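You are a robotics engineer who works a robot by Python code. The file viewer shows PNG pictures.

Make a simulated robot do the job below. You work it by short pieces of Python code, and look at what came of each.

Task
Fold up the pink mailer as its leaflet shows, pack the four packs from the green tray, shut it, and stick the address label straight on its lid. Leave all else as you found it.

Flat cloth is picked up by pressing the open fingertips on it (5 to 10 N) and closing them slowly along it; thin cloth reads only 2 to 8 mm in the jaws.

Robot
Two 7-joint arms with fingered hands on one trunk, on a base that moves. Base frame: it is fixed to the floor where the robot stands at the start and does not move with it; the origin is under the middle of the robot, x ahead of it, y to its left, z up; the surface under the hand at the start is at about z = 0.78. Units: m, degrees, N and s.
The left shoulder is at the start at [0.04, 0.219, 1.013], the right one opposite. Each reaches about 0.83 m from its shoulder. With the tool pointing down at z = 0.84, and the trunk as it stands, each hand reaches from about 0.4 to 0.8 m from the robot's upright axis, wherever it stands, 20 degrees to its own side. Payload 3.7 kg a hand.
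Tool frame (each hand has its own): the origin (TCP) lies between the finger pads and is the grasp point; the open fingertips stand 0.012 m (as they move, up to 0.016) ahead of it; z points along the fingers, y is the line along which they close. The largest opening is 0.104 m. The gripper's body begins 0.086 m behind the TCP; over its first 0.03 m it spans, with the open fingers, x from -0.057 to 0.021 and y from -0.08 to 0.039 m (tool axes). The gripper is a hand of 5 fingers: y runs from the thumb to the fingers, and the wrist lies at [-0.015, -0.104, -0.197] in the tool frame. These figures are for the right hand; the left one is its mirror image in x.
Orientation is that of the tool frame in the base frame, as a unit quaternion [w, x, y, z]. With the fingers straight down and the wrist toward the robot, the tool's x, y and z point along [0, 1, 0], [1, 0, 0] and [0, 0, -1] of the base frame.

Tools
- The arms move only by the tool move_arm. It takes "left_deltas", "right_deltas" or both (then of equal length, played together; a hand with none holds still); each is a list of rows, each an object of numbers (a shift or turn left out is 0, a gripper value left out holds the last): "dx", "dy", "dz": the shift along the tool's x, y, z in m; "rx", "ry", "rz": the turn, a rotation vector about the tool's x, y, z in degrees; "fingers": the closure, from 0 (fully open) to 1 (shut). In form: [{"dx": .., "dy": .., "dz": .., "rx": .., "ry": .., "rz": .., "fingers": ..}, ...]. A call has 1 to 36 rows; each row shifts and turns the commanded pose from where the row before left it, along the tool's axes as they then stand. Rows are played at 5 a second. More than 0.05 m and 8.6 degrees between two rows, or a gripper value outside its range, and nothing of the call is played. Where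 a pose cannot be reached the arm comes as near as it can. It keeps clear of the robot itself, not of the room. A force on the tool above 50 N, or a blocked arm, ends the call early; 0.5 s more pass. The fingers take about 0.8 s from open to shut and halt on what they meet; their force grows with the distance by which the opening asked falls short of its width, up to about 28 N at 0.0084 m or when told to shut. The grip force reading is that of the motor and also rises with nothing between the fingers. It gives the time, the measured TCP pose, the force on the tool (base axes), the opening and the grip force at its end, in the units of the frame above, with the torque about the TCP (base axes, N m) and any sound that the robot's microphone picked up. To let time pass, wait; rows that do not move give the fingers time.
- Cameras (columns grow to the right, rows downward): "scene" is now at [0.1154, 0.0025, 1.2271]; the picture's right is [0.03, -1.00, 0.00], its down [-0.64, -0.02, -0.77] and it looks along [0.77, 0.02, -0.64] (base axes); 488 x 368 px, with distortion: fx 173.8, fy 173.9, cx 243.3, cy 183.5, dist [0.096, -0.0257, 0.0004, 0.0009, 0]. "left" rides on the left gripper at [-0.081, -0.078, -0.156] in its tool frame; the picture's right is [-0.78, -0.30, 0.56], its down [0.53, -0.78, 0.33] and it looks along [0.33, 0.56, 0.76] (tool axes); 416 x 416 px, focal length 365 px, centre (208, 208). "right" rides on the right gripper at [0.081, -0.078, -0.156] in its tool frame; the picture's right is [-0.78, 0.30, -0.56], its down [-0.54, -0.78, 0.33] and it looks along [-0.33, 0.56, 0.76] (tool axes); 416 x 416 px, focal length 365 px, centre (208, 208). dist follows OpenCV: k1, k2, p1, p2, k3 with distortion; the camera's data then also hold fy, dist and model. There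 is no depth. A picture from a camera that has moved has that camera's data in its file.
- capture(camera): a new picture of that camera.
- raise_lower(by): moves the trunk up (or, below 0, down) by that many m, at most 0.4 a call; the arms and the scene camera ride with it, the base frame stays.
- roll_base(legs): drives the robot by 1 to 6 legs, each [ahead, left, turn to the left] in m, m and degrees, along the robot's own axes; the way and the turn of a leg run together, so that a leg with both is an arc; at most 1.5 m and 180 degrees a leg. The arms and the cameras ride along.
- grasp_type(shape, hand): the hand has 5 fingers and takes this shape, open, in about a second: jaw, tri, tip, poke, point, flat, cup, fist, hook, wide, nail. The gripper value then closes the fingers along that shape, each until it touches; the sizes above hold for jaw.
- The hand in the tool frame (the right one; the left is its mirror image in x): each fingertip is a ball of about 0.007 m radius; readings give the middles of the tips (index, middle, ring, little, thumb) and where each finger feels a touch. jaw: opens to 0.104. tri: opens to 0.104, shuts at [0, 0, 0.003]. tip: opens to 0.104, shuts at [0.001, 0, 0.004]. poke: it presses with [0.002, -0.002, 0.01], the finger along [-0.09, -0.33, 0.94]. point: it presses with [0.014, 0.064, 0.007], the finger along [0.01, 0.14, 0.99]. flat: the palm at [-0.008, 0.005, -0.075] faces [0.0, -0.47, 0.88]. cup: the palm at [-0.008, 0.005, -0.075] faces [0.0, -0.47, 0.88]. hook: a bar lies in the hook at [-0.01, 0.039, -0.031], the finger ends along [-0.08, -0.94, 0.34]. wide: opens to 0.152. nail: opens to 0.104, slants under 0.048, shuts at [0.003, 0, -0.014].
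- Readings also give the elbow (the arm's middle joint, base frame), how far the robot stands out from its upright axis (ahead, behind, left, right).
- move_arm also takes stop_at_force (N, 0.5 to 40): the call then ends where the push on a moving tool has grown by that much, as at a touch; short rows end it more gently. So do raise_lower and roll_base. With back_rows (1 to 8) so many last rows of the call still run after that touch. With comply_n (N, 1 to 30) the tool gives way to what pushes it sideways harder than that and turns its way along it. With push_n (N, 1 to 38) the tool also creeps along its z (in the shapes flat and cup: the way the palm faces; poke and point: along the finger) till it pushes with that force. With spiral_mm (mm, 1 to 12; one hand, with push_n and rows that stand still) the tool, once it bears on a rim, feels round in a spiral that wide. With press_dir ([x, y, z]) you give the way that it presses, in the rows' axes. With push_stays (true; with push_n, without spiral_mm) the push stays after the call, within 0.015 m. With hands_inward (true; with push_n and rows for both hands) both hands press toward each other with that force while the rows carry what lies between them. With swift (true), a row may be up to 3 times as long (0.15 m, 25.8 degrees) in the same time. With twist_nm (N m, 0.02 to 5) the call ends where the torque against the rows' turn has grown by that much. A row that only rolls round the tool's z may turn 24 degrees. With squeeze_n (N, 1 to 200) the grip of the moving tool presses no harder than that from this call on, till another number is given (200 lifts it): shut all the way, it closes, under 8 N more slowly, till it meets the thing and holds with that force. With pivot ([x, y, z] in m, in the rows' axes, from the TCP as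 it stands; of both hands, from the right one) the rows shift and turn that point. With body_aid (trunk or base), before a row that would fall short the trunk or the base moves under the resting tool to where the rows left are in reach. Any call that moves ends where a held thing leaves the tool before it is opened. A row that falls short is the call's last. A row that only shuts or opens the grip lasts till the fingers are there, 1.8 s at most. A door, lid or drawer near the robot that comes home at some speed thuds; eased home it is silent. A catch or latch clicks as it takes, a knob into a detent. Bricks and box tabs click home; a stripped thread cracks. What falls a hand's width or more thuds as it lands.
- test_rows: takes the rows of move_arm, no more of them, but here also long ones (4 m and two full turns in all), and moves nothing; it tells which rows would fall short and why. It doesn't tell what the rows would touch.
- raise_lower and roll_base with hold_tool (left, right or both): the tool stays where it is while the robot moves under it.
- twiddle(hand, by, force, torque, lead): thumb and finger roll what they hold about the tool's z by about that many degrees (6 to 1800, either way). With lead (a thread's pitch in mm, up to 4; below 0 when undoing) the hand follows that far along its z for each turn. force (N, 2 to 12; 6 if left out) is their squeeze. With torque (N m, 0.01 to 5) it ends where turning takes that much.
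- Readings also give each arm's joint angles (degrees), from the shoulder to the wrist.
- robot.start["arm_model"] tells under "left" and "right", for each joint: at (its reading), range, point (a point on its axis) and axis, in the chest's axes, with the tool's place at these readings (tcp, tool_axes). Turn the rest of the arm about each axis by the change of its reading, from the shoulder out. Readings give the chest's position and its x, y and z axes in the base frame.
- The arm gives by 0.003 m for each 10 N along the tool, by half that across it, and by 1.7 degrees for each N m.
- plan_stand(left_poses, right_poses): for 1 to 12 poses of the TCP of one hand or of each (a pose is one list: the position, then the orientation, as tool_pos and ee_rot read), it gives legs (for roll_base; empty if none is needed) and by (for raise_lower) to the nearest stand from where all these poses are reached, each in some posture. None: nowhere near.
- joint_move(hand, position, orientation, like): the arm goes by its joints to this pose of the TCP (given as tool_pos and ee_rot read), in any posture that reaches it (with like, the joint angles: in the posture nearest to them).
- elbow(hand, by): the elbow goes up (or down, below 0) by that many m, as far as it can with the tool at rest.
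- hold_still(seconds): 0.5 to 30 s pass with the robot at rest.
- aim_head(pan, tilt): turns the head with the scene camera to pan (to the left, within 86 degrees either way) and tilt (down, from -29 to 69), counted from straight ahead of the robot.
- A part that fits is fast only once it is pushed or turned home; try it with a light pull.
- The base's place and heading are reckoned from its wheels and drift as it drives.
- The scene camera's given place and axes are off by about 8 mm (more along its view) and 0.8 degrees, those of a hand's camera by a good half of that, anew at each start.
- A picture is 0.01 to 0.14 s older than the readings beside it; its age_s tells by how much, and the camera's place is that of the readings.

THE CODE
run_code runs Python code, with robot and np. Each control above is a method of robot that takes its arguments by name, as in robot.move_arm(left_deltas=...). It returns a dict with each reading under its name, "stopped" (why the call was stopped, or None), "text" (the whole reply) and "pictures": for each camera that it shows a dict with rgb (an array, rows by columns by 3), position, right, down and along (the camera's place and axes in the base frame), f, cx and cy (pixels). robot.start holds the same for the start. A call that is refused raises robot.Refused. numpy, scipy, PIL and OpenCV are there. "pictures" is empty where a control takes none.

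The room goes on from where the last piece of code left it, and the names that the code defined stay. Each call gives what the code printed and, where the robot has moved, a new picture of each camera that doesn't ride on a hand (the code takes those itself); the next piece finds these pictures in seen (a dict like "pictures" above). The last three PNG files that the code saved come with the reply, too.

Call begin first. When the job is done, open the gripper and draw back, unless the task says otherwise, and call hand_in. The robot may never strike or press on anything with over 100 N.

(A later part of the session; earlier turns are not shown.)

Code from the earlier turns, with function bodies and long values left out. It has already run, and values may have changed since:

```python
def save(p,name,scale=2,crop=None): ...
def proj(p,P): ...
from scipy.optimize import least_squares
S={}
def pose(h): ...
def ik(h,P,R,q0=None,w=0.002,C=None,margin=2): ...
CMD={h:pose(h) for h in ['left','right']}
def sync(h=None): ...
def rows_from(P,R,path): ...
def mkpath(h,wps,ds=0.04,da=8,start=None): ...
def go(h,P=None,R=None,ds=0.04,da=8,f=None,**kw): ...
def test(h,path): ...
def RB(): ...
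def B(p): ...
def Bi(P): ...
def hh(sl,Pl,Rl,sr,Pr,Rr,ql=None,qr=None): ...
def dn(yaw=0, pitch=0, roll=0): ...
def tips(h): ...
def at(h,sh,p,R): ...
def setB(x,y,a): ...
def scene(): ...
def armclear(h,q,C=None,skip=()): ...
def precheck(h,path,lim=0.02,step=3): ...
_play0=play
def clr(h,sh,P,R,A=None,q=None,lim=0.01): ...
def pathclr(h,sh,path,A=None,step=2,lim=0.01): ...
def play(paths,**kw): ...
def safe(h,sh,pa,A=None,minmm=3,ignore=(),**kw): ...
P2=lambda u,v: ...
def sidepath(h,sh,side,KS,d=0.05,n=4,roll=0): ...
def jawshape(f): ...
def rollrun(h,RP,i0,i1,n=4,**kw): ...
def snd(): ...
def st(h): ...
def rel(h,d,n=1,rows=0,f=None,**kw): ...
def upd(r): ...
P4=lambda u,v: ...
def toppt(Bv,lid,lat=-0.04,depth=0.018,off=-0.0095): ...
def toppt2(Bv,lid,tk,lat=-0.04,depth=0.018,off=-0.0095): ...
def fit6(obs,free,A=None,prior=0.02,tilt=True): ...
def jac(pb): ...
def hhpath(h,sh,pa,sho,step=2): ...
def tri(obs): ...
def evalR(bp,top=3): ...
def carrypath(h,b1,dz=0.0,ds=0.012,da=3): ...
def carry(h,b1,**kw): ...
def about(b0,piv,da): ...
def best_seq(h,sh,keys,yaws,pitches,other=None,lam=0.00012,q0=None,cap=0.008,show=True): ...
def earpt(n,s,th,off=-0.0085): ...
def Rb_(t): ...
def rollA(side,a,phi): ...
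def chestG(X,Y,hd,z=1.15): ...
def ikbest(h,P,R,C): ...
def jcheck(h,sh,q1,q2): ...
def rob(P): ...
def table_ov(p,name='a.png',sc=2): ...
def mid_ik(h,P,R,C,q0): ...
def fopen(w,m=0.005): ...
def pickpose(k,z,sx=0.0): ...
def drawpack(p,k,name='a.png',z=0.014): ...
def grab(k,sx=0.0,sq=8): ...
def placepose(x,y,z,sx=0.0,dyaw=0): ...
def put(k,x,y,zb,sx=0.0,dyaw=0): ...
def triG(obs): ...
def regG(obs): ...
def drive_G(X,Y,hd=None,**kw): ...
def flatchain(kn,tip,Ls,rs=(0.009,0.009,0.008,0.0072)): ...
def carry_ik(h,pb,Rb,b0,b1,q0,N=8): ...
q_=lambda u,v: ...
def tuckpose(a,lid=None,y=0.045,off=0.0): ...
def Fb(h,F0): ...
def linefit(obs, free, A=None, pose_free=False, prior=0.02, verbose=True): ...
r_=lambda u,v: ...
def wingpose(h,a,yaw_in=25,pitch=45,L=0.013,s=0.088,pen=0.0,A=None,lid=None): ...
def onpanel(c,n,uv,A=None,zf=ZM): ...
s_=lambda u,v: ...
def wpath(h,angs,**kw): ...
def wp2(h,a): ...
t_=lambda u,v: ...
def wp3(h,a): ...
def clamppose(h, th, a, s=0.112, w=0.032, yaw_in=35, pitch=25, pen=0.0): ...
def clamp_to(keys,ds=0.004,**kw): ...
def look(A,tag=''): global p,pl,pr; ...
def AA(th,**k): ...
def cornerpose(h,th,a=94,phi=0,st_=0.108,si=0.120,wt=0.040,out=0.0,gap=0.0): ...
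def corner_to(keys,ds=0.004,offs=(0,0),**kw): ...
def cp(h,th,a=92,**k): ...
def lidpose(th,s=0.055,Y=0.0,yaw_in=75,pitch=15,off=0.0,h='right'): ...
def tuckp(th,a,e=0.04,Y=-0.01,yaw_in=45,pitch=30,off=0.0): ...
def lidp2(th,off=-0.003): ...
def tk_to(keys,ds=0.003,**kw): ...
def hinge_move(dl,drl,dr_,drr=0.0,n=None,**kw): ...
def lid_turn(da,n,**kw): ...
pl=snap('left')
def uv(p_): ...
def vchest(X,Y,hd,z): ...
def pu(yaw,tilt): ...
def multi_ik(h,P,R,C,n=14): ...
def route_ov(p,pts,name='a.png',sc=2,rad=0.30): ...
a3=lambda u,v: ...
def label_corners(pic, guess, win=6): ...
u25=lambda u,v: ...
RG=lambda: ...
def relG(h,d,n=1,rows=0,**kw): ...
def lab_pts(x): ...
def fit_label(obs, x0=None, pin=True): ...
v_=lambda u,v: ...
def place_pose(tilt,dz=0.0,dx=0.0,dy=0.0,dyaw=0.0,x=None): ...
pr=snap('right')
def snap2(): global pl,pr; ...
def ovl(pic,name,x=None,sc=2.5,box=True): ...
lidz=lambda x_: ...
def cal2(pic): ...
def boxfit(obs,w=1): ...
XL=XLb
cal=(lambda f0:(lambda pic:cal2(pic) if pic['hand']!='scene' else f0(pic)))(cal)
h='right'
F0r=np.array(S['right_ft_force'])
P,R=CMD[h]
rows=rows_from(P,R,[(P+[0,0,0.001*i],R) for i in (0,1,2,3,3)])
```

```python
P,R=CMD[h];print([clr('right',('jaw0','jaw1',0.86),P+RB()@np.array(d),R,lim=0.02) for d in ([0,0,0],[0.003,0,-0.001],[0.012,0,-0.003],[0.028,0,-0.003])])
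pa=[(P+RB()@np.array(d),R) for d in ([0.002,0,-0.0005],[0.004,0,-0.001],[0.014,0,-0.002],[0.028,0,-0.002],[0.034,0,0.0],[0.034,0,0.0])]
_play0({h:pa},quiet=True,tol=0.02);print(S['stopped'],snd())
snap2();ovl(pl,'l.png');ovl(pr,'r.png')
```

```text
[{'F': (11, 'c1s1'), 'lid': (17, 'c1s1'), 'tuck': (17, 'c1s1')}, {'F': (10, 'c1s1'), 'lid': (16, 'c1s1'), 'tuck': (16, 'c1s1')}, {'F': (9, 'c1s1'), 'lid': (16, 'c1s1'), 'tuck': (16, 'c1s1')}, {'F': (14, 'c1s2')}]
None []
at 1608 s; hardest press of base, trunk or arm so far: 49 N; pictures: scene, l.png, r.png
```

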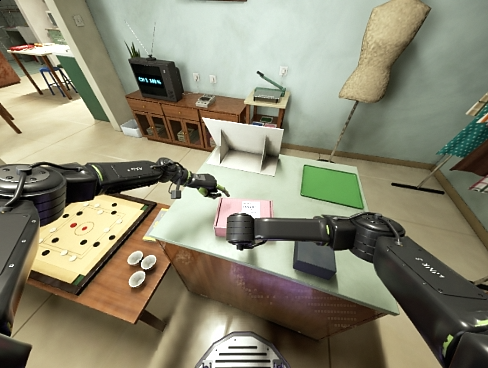

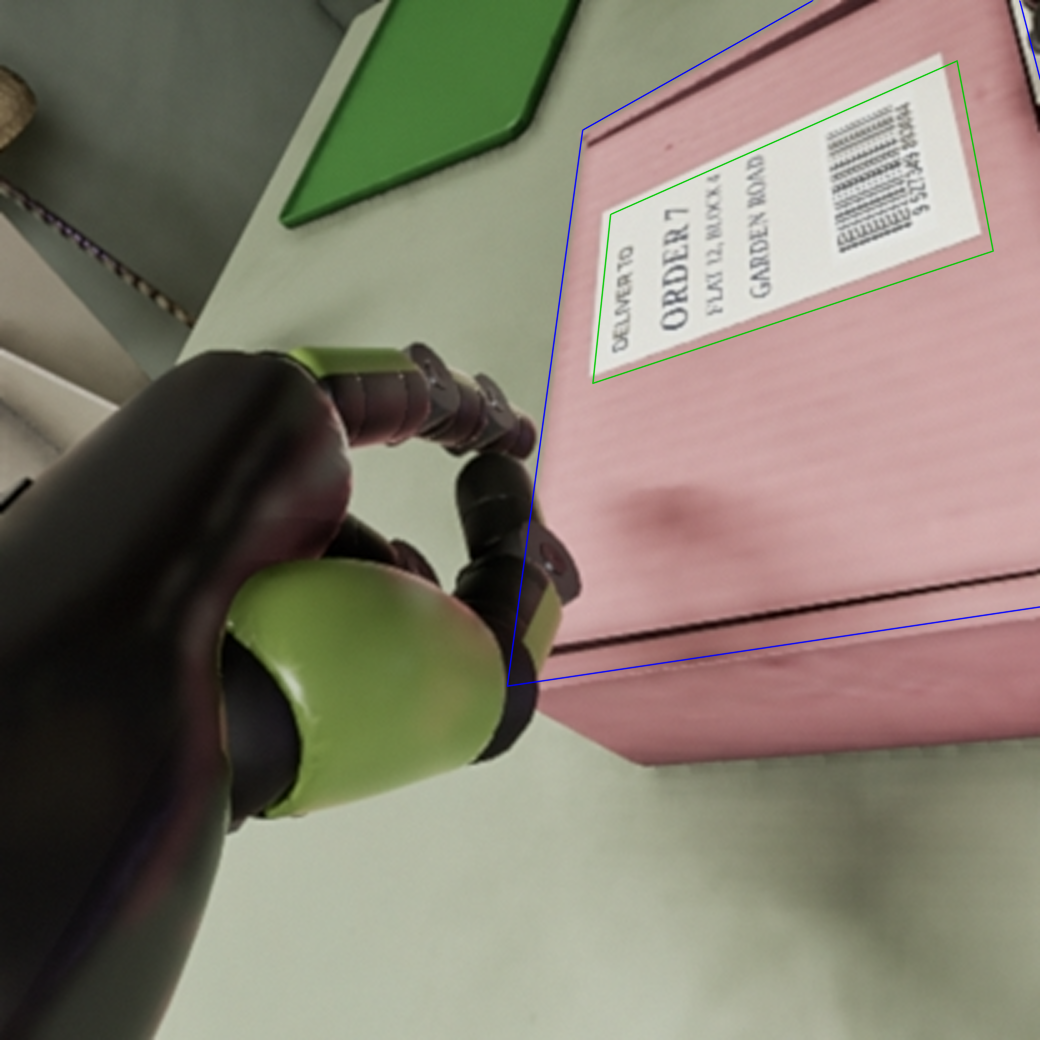

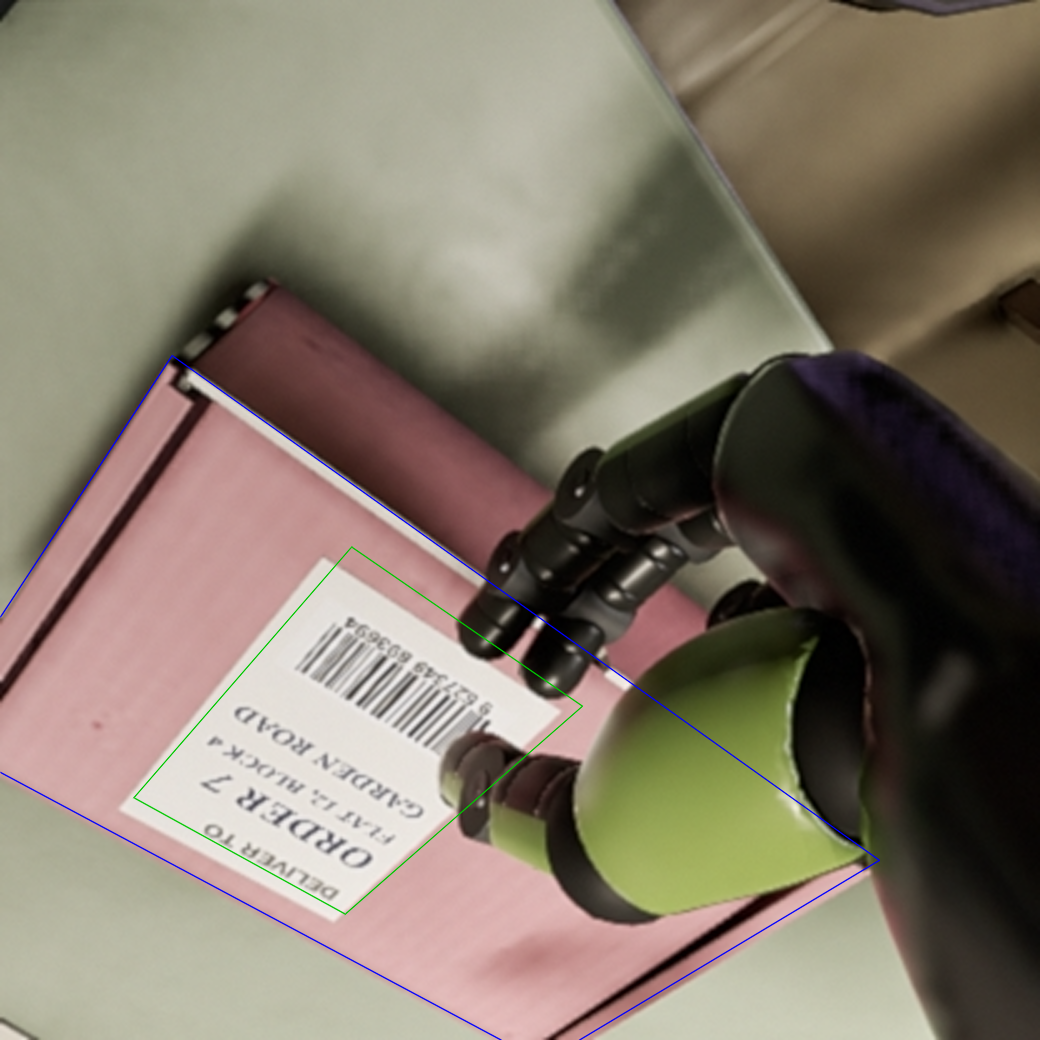

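```python
def onlid(c_,u,dz=0.001):
    s=least_squares(lambda x:proj(c_,B([x[0],x[1],lidz(x[0])+dz]))-np.array(u),[0,0],x_scale=.001);return s.x
def report(c_,U):
    Q=np.array([onlid(c_,u) for u in U]);print(Q.round(4).tolist());ctr=Q.mean(0);d=(Q[0]+Q[1]-Q[2]-Q[3])/2;e=(Q[0]+Q[3]-Q[1]-Q[2])/2
    print('centre',ctr.round(4),'size',np.linalg.norm(d).round(4),np.linalg.norm(e).round(4),'yaw',np.degrees(np.arctan2(d[1],d[0])).round(1),np.degrees(np.arctan2(-e[0],e[1])).round(1))
cl_,cr_=cal(pl),cal(pr)
report(cl_,label_corners(pl,[u25(941,53),u25(981,233),u25(588,378),u25(604,211)]))
report(cr_,[u25(324,557),u25(563,708),u25(333,922),u25(119,806)])
h='right';rel(h,[0.005,0.0,0.05],n=3);sync(h)
pa=mkpath(h,[(B([0.05,0.16,0.25]),pu(50,20))],ds=0.025,da=5);print(test(h,pa)[:25],hhpath(h,'jaw1',pa,'point'),precheck(h,pa)[0])
safe(h,('jaw0','jaw1',0.86),pa);print(S['right_joint angles'],armclear(h,np.array(S['right_joint angles'])))
snap2();ovl(pr,'r.png')
p=scene();save(p,'o.png',10,(200,185,290,250))
```

```text
[[0.0537, 0.0638], [0.0556, -0.0123], [-0.0582, -0.0163], [-0.06, 0.0597]]
centre [-0.0023  0.0238] size 0.1138 0.0761 yaw 2.1 1.4
[[0.051, 0.0619], [0.0539, -0.0144], [-0.062, -0.0171], [-0.0622, 0.06]]
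centre [-0.0048  0.0226] size 0.1146 0.0767 yaw 1.2 1.2
every row is in reach
rig (144, 'c3s1', 'c2s2', 0) (0.158, 'disp', 2)
[77.5, 61.1, -84.2, 127.5, -117.6, 61.9, 37.4] (0.179, 'disp')
at 1612 s; hardest press of base, trunk or arm so far: 49 N; pictures: scene, r.png, o.png
```

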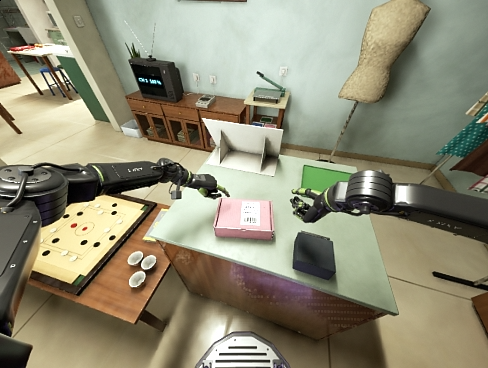

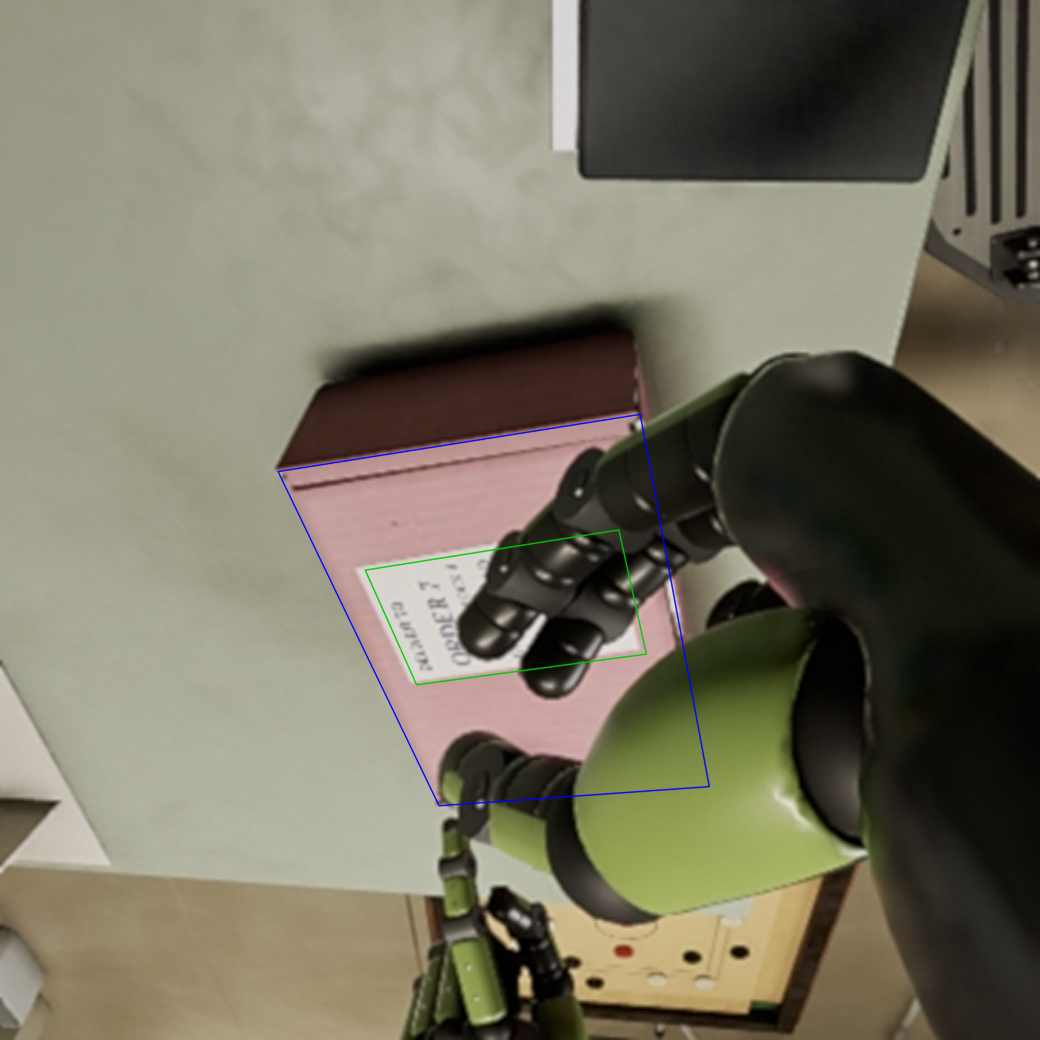

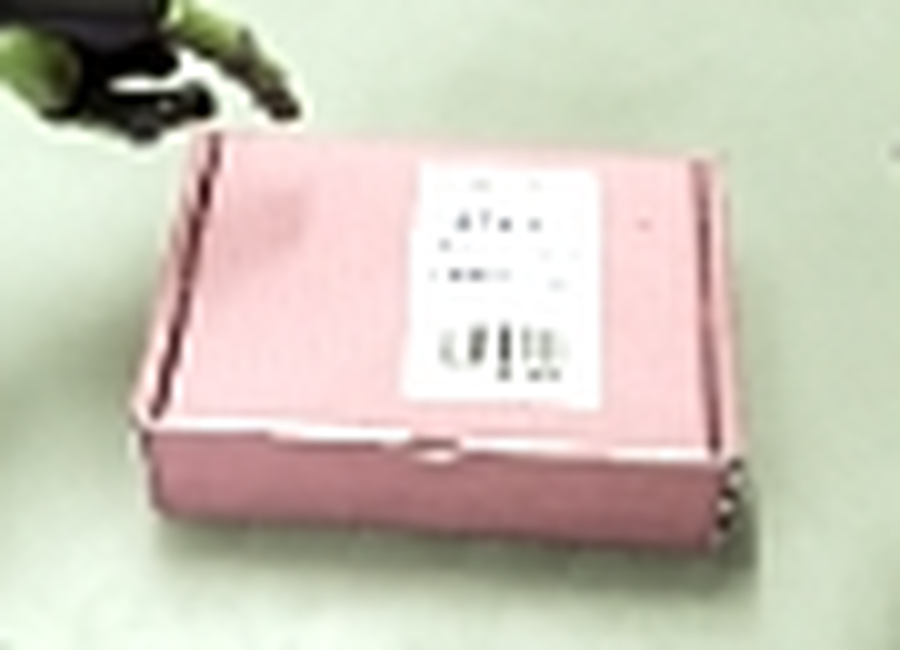

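```python
h='left';sync(h);RT=dn(118,8);LCn=np.array([-0.0035,0.023])
def press(x_,y_,n=8,rows=7,lift=0.012):
    z=lidz(x_)+0.008
    go(h,*at(h,'point',[x_,y_,z+lift],RT),ds=0.02,quiet=True);go(h,*at(h,'point',[x_,y_,z+0.002],RT),ds=0.005,quiet=True)
    pd=[float(v) for v in RT.T@[0,0,-1]]
    _play0({h:[CMD[h]]*rows},push_n=n,press_dir=pd,quiet=True,tol=0.03)
    print((round(x_,3),round(y_,3)),S['stopped'],'F',(np.array(S['left_ft_force'])@RB()).round(1),Bi(tips(h))[0].round(4),[t is not None for t in (S.get('left_touch') or [None]*5)],snd())
    sync(h);go(h,*at(h,'point',[x_,y_,z+lift],RT),ds=0.008,quiet=True,tol=0.02);sync(h)
print(hh('point',*at(h,'point',[0.04,0.05,0.09],RT),'jaw1',*pose('right'),None,S['right_joint angles']),clr(h,'point',*at(h,'point',[0.042,0.05,0.079],RT),lim=0.012),clr(h,'point',*at(h,'point',[0.042,-0.004,0.079],RT),lim=0.012))
go(h,*at(h,'point',[LCn[0],LCn[1],0.115],RT),ds=0.02,quiet=True)
press(*LCn,n=8,rows=9)
snap2();ovl(pl,'l.png');p=scene();save(p,'o.png',10,(200,185,290,250))
```

```text
(127, 'palm', 'c3s2') {'lid': (4, 'c3s2')} {'lid': (4, 'c3s2')}
(np.float64(-0.004), np.float64(0.023)) None F [ 2.6 -2.5  8.9] [-0.0041  0.0262  0.0773] [True, False, False, False, False] []
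at 1620 s; hardest press of base, trunk or arm so far: 49 N; pictures: scene, l.png, o.png
```

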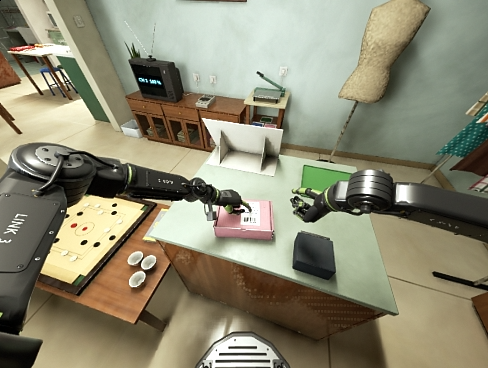

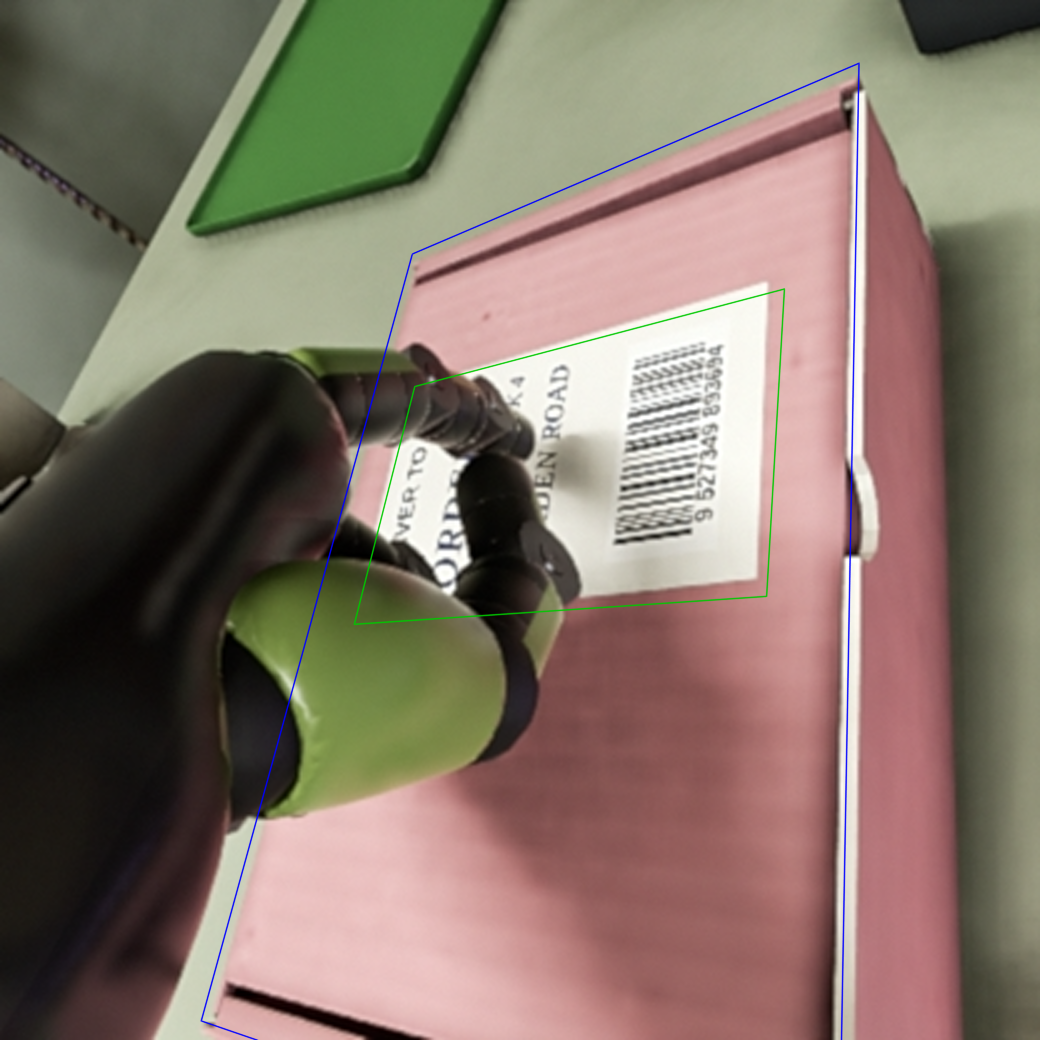

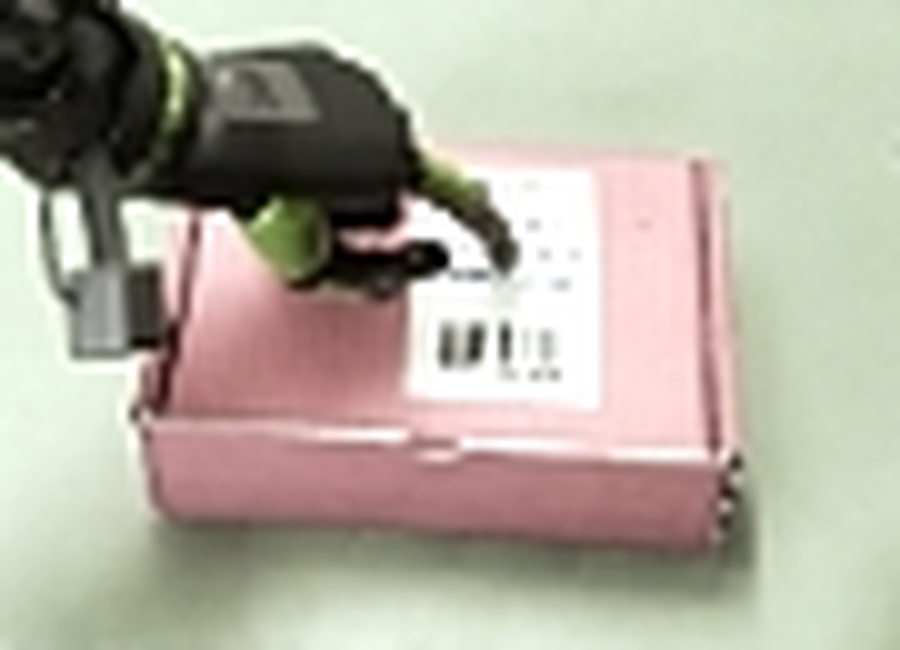

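```python
for dx,dy in ((-0.045,0),(-0.045,0.026),(0,0.026),(0.045,0.026),(0.045,0),(0.045,-0.026),(0,-0.026),(-0.045,-0.026)):
    press(float(LCn[0]+dx),float(LCn[1]+dy-0.002),n=8,rows=7)
snap2();ovl(pl,'l.png');p=scene();save(p,'o.png',10,(200,185,290,250))
```

```text
(-0.049, 0.021) None F [ 2.1 -2.   7.7] [-0.0492  0.0203  0.0782] [True, False, False, False, False] []
(-0.049, 0.047) None F [ 1.6 -1.1  6.6] [-0.0515  0.0497  0.0774] [True, False, False, False, False] []
(-0.004, 0.047) None F [-0.8 -1.5  6.4] [-0.0051  0.0483  0.0777] [True, False, False, False, False] []
(0.041, 0.047) None F [ 1.4 -1.8  7.5] [0.0415 0.0489 0.0763] [True, False, False, False, False] []
(0.041, 0.021) None F [ 2.1 -2.8  8.1] [0.0388 0.0225 0.0743] [True, False, False, False, False] []
(0.041, -0.005) None F [ 1.4 -3.2  8.3] [ 0.0401 -0.0035  0.0748] [True, False, False, False, False] []
(-0.004, -0.005) None F [ 0.9 -1.4  7.7] [-0.0029 -0.0016  0.0782] [True, False, False, False, False] []
(-0.049, -0.005) None F [ 1.  -2.3  6.8] [-0.0483 -0.0055  0.0778] [True, False, False, False, False] []
at 1657 s; hardest press of base, trunk or arm so far: 49 N; pictures: scene, l.png, o.png
```

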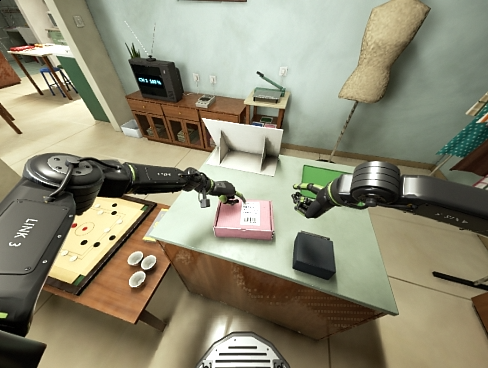

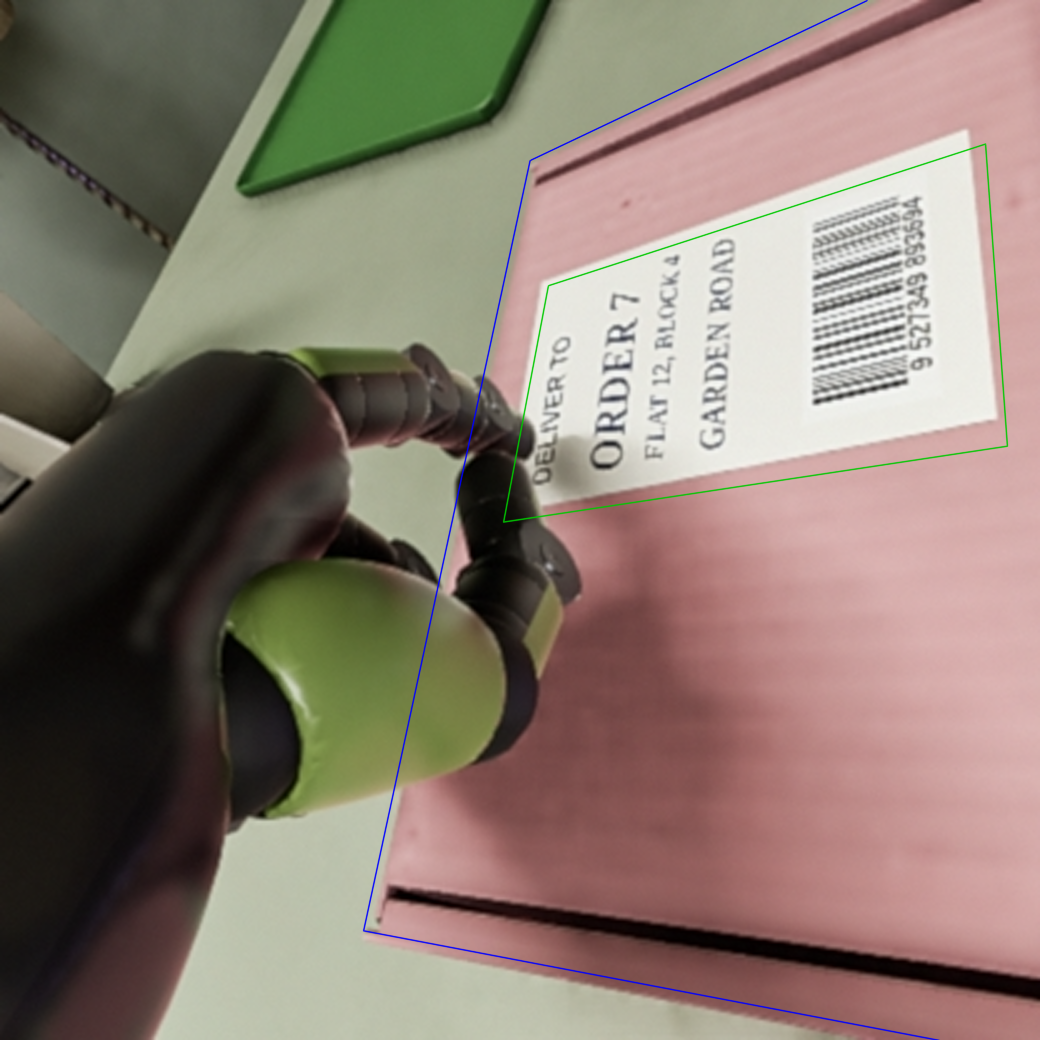

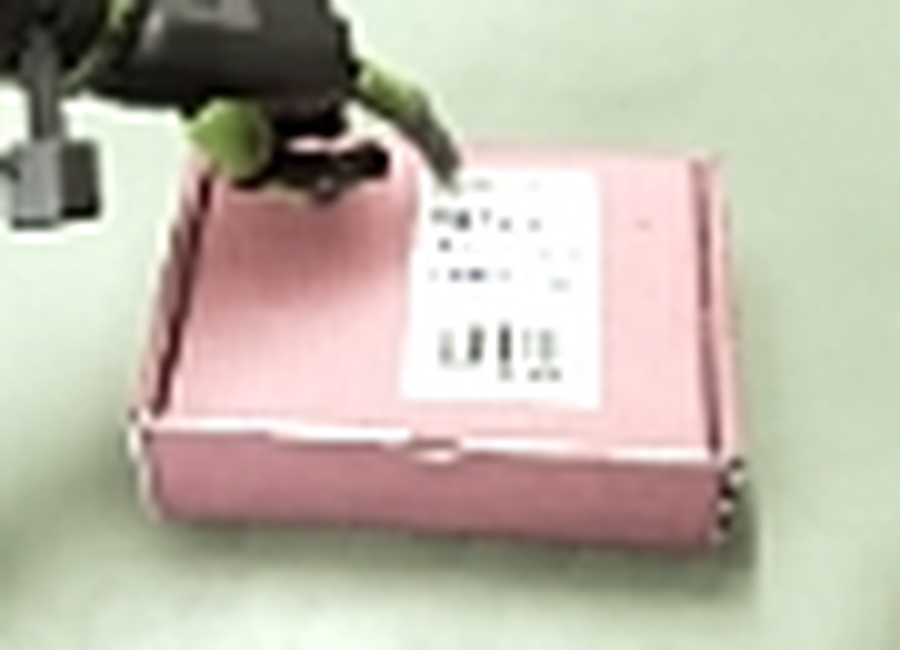

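```python
def rub(pts,n=6,ds=0.006):
    x_,y_=pts[0];z=lidz(x_)+0.008
    go(h,*at(h,'point',[x_,y_,z+0.012],RT),ds=0.02,quiet=True);go(h,*at(h,'point',[x_,y_,z+0.001],RT),ds=0.005,quiet=True)
    pd=[float(v) for v in RT.T@[0,0,-1]]
    pa=[CMD[h]]*4+mkpath(h,[at(h,'point',[a,b_,lidz(a)+0.009],RT) for a,b_ in pts[1:]],ds=ds);assert len(pa)<=36,len(pa)
    _play0({h:pa},push_n=n,press_dir=pd,quiet=True,tol=0.03)
    print(S['stopped'],'F',(np.array(S['left_ft_force'])@RB()).round(1),Bi(tips(h))[0].round(4),snd())
    sync(h);x_,y_=pts[-1];go(h,*at(h,'point',[x_,y_,lidz(x_)+0.022],RT),ds=0.008,quiet=True,tol=0.02);sync(h)
rub([(-0.012,0.021),(0.008,0.019)],ds=0.004)
go(h,*at(h,'point',[-0.046,-0.06,0.125],RT),ds=0.02,quiet=True)
snap2();ovl(pl,'l.png');p=scene();save(p,'o.png',10,(200,185,290,250))
```

```text
None F [-2.3 -1.   4.4] [0.0041 0.0239 0.0763] []
at 1665 s; hardest press of base, trunk or arm so far: 49 N; pictures: scene, l.png, o.png
```

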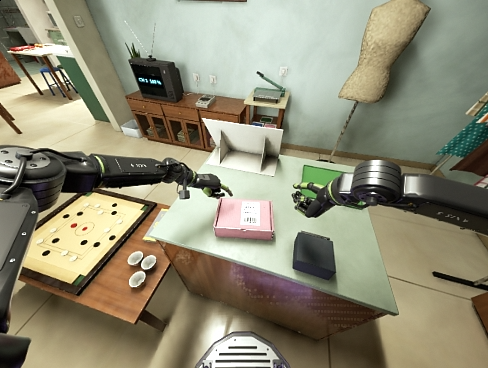

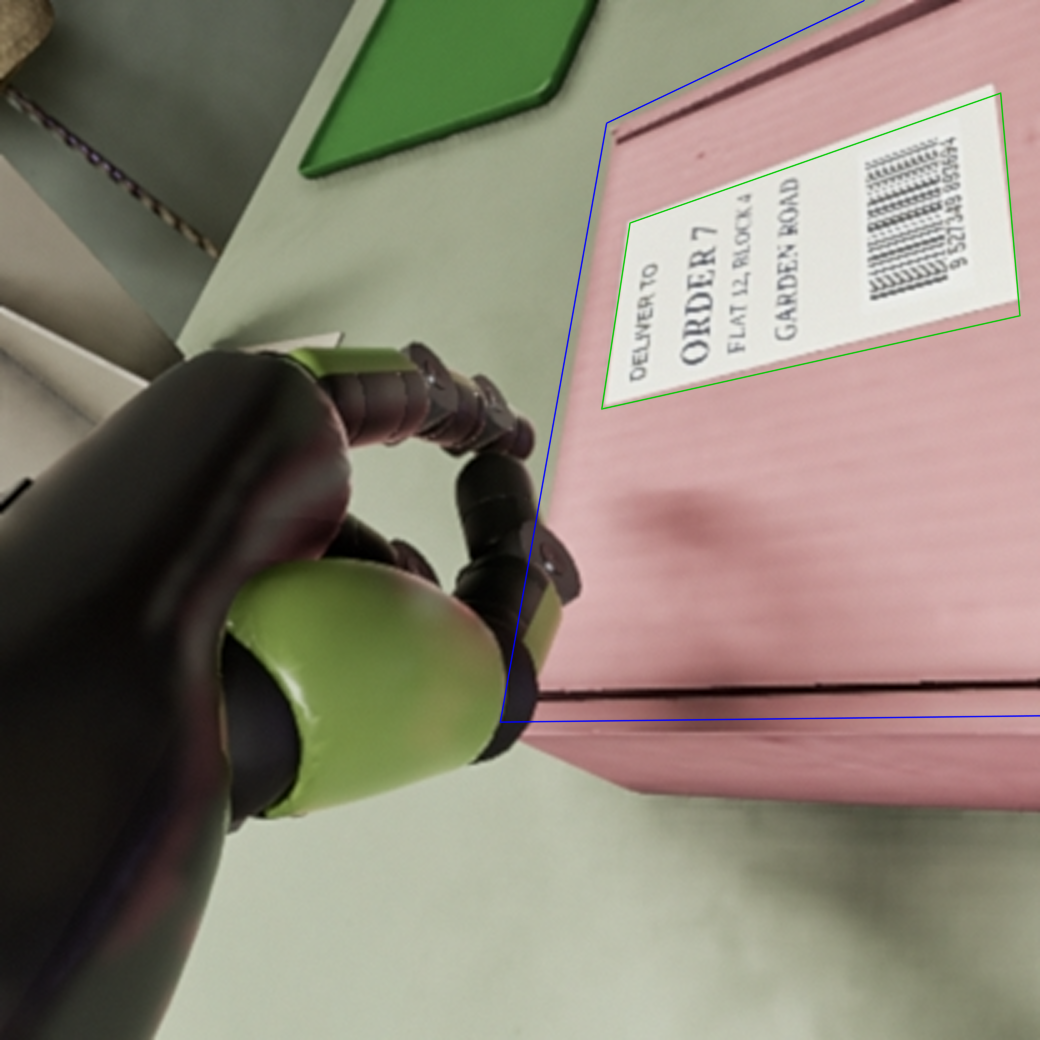

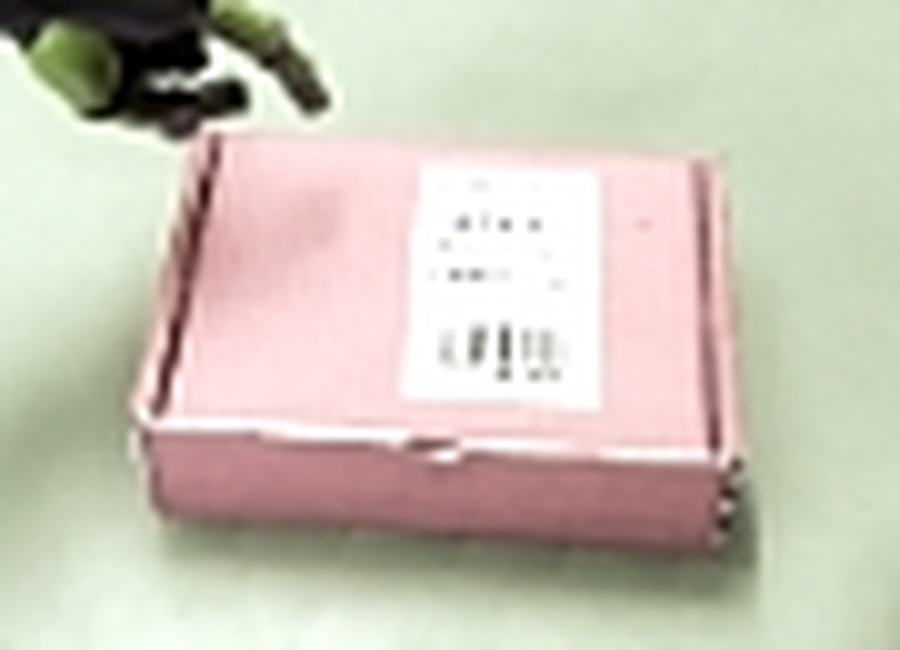

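```python
go(h,*at(h,'point',[-0.046,-0.008,0.11],RT),ds=0.02,quiet=True)
rub([(-0.052,-0.007),(0.045,-0.006),(0.045,0.012),(-0.052,0.011)],n=7,ds=0.008)
rub([(-0.052,0.030),(0.045,0.031),(0.045,0.050),(-0.052,0.049)],n=7,ds=0.008)
press(float(LCn[0]),float(LCn[1]-0.002),n=12,rows=10)
go(h,*at(h,'point',[-0.02,-0.05,0.16],RT),ds=0.02,quiet=True)
snap2();ovl(pl,'l.png');p=scene();save(p,'o.png',10,(200,185,290,250))
```

```text
None F [ 2.  -0.7  7.7] [-0.0531  0.0101  0.0778] []
None F [ 3.4 -0.7  7.7] [-0.051   0.051   0.0728] []
(-0.004, 0.021) None F [ 2.6 -1.8 12.8] [-0.0047  0.0232  0.051 ] [False, False, True, False, False] []
at 1693 s; hardest press of base, trunk or arm so far: 49 N; pictures: scene, l.png, o.png
```

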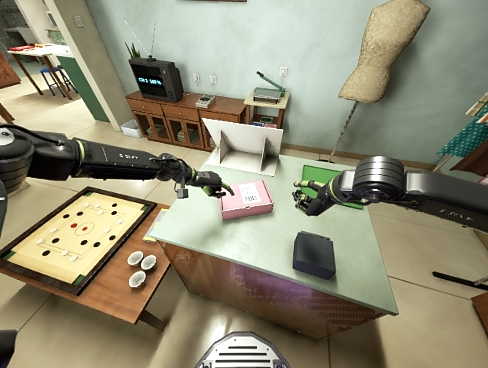

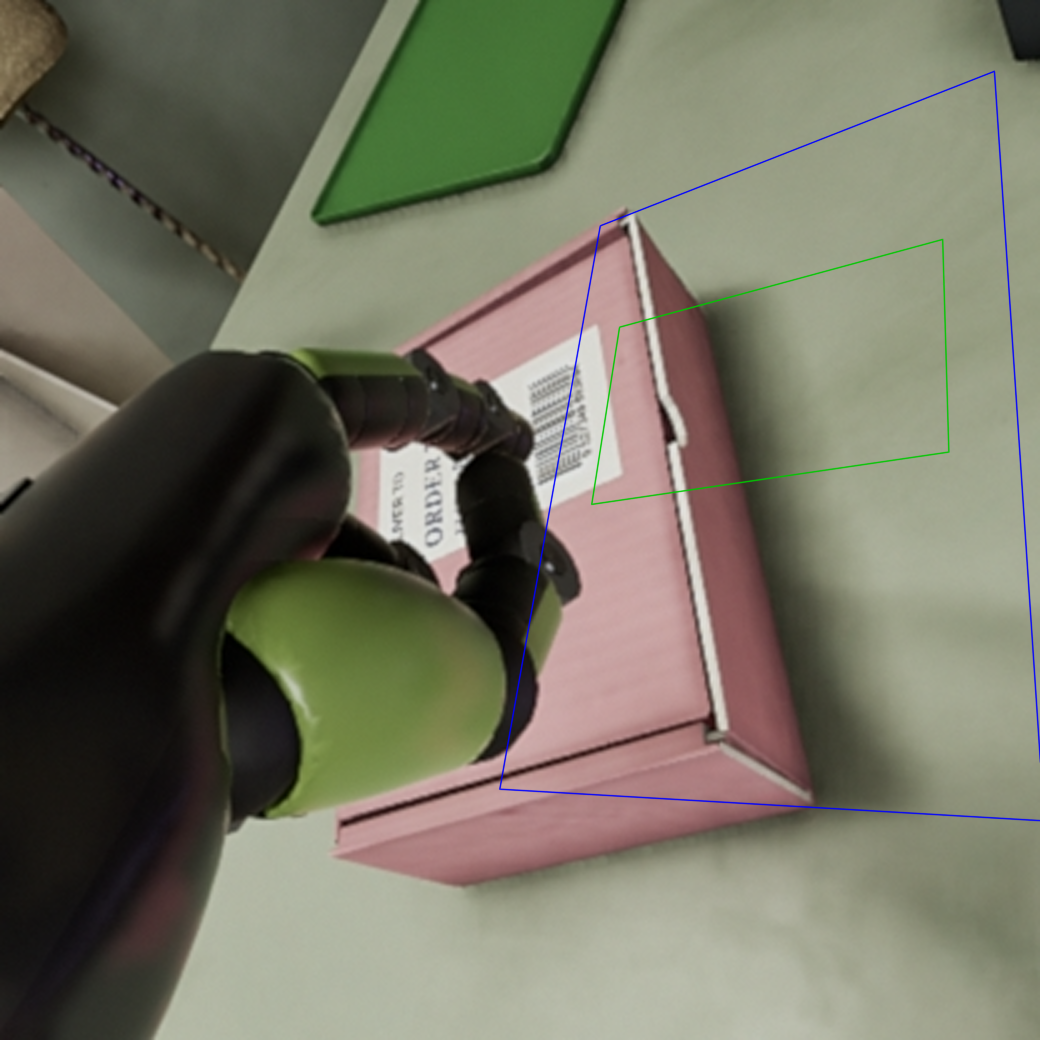

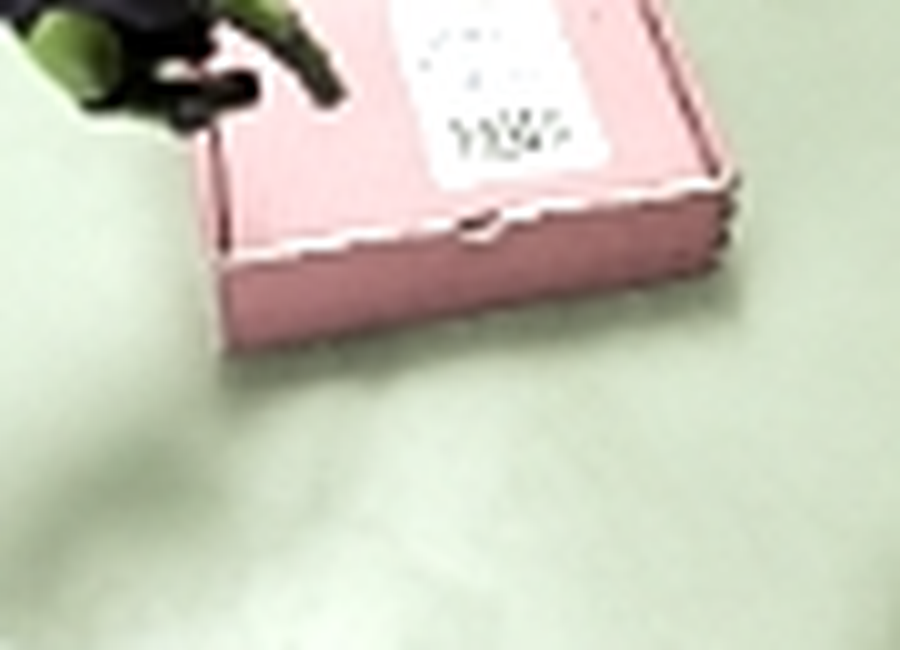

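```python
cl_=cal(pl);Z=0.0745
setB(-0.04,-0.02,208)
boxfit([(cl_,[0.075,0.1165,Z],None,u25(626,209)),(cl_,[0.075,-0.1165,Z],None,u25(722,745)),(cl_,[-0.075,-0.1165,Z],None,u25(333,855)),(cl_,[0.075,-0.1165,0],None,u25(813,803)),(cl_,[-0.075,-0.1165,0],None,u25(462,886))])
sync();h='left'
pa=mkpath(h,[at(h,'point',[-0.075,-0.09,0.17],dn(112,8))],ds=0.02,da=4);print(test(h,pa)[:25],pathclr(h,'point',pa,lim=0.03))
safe(h,'point',pa)
snap2();ovl(pl,'l.png');ovl(pr,'r.png');p=scene();save(p,'o.png',10,(205,165,295,230))
```

```text
box [-4.46000e-02 -1.90000e-03  2.07559e+02] res [-0.7 -1.7 -1.1 -0.2 -1.4 -0.7  3.4  0.9  1.4  0.6]
every row is in reach
lef {}
at 1696 s; hardest press of base, trunk or arm so far: 49 N; pictures: scene, l.png, r.png, o.png
```

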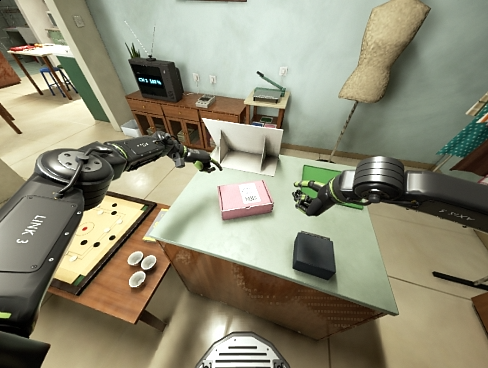

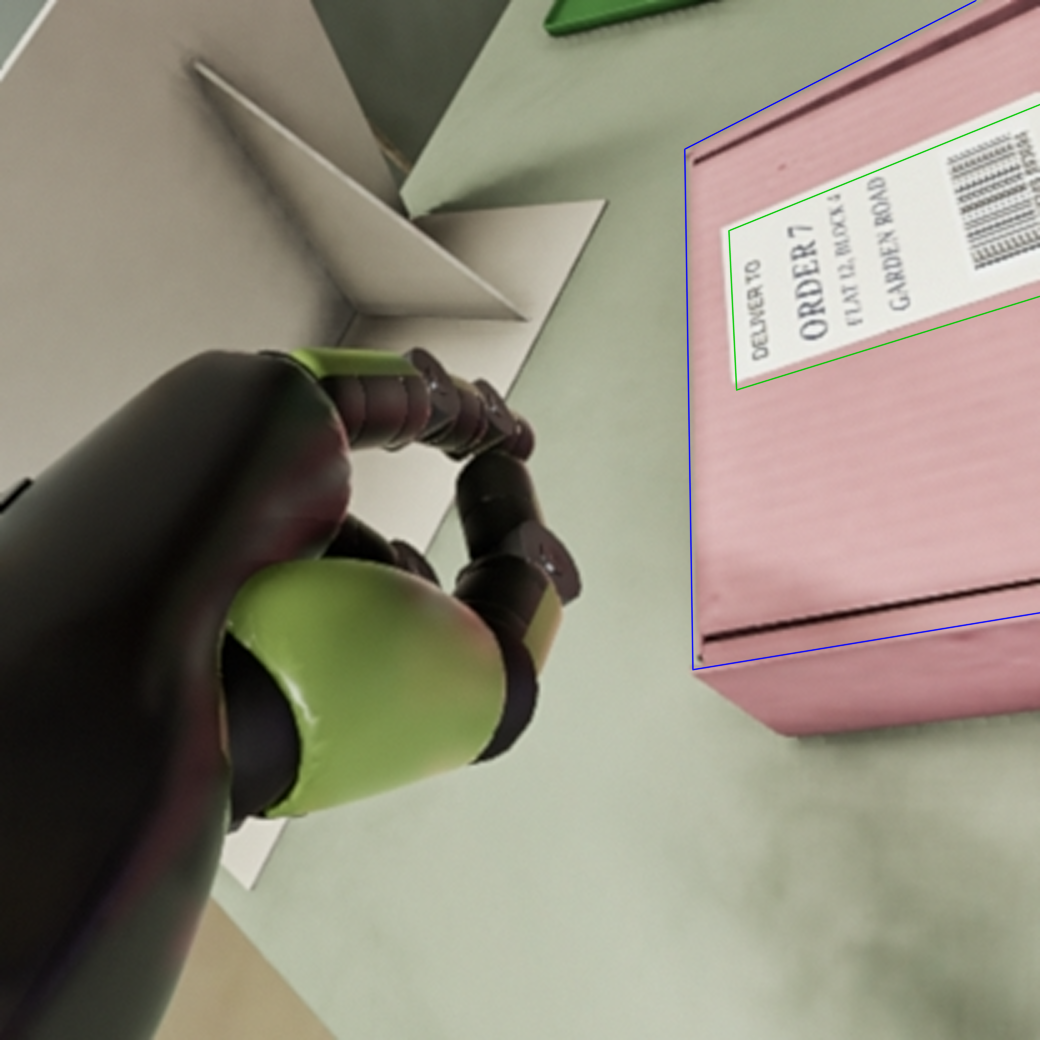

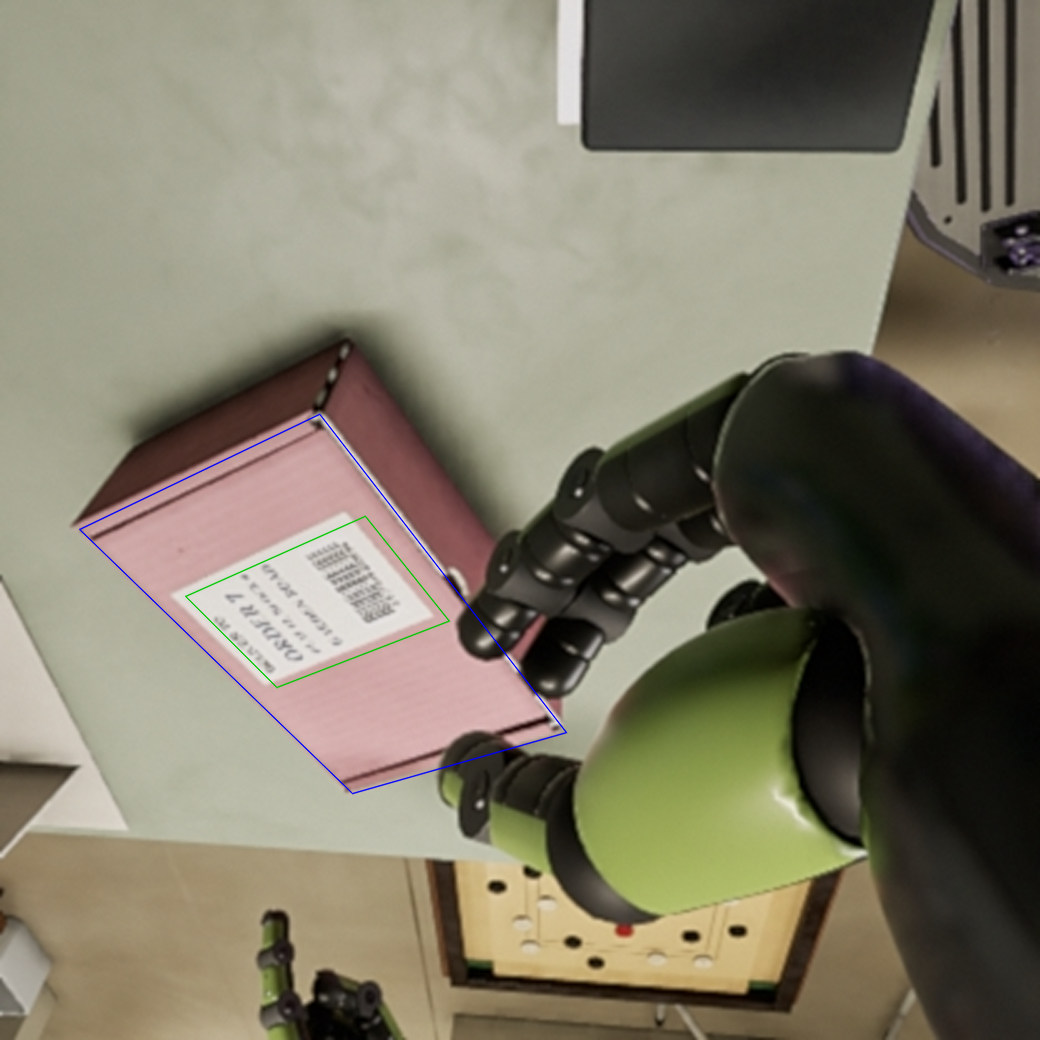

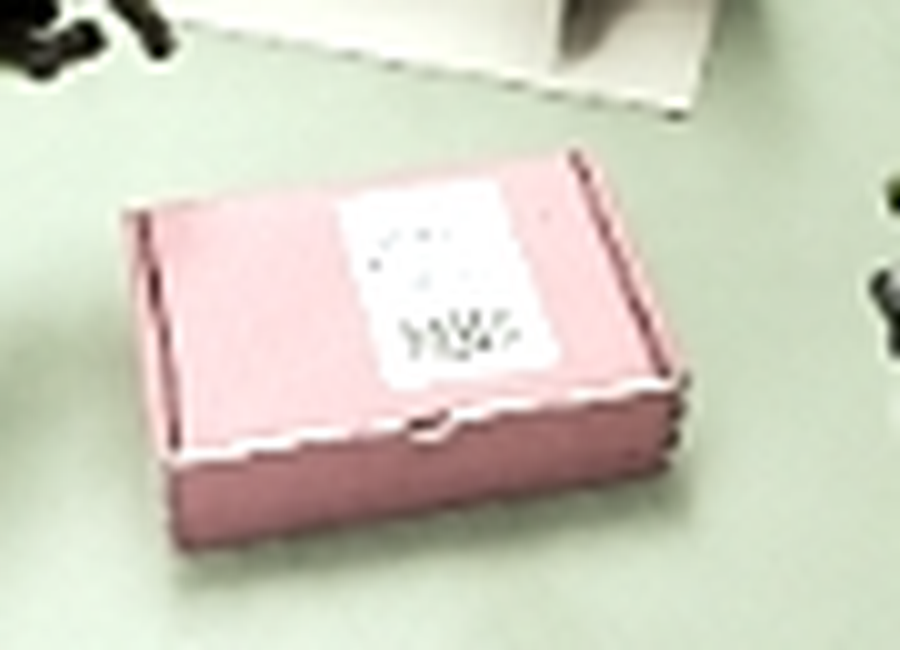

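```python
cr_=cal(pr);cl_=cal(pl)
boxfit([(cr_,[0.075,0.1165,Z],None,u25(316,410)),(cr_,[-0.075,0.1165,Z],None,u25(72,524)),(cr_,[-0.075,-0.1165,Z],None,u25(347,793)),(cl_,[-0.075,0.1165,Z],None,u25(686,150)),(cl_,[-0.075,-0.1165,Z],None,u25(692,671))])
report(cr_,[u25(345,512),u25(436,620),u25(268,686),u25(170,594)])
RT=dn(130,8);h='left';sync(h)
pts=[(-0.003,0.021),(-0.03,0.004),(-0.03,0.038),(0.026,0.038),(0.026,0.004)]
q=S['left_joint angles']
for x_,y_ in pts:
    P,R=at(h,'point',[x_,y_,0.075],RT);q,e1,e2=ik(h,P,R,q0=q,w=0.02);print(q.round().tolist(),round(e1,4),hh('point',P,R,'jaw1',*pose('right'),q,S['right_joint angles']),armclear(h,q))
print(test(h,mkpath(h,[at(h,'point',[x_,y_,0.075],RT) for x_,y_ in pts],ds=0.04))[:25])
```

```text
box [-4.370000e-02 -2.800000e-03  2.075715e+02] res [-0.   0.9  1.9  1.4  1.4 -0.4 -1.1 -1.1 -0.3 -2.2]
[[0.0511, 0.0638], [0.0525, -0.0154], [-0.0598, -0.016], [-0.0622, 0.0622]]
centre [-0.0046  0.0236] size 0.1128 0.0787 yaw 0.5 1.4
[92.0, 8.0, -145.0, 66.0, 6.0, -3.0, 120.0] 0.0 (143, 'cam', 'c3s2') (0.141, 'table')
[90.0, 9.0, -144.0, 59.0, 5.0, 3.0, 118.0] 0.0 (169, 'cam', 'c3s2') (0.141, 'table')
[89.0, 4.0, -145.0, 53.0, -8.0, 4.0, 135.0] 0.0 (140, 'cam', 'c2s2') (0.141, 'table')
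[94.0, 7.0, -145.0, 72.0, 8.0, -9.0, 120.0] 0.0 (119, 'cam', 'c3s2') (0.141, 'table')
[94.0, 13.0, -143.0, 77.0, 4.0, -10.0, 118.0] 0.0 (150, 'cam', 'c3s2') (0.141, 'table')
every row is in reach
lef
at 1696 s; hardest press of base, trunk or arm so far: 49 N; pictures: scene
```

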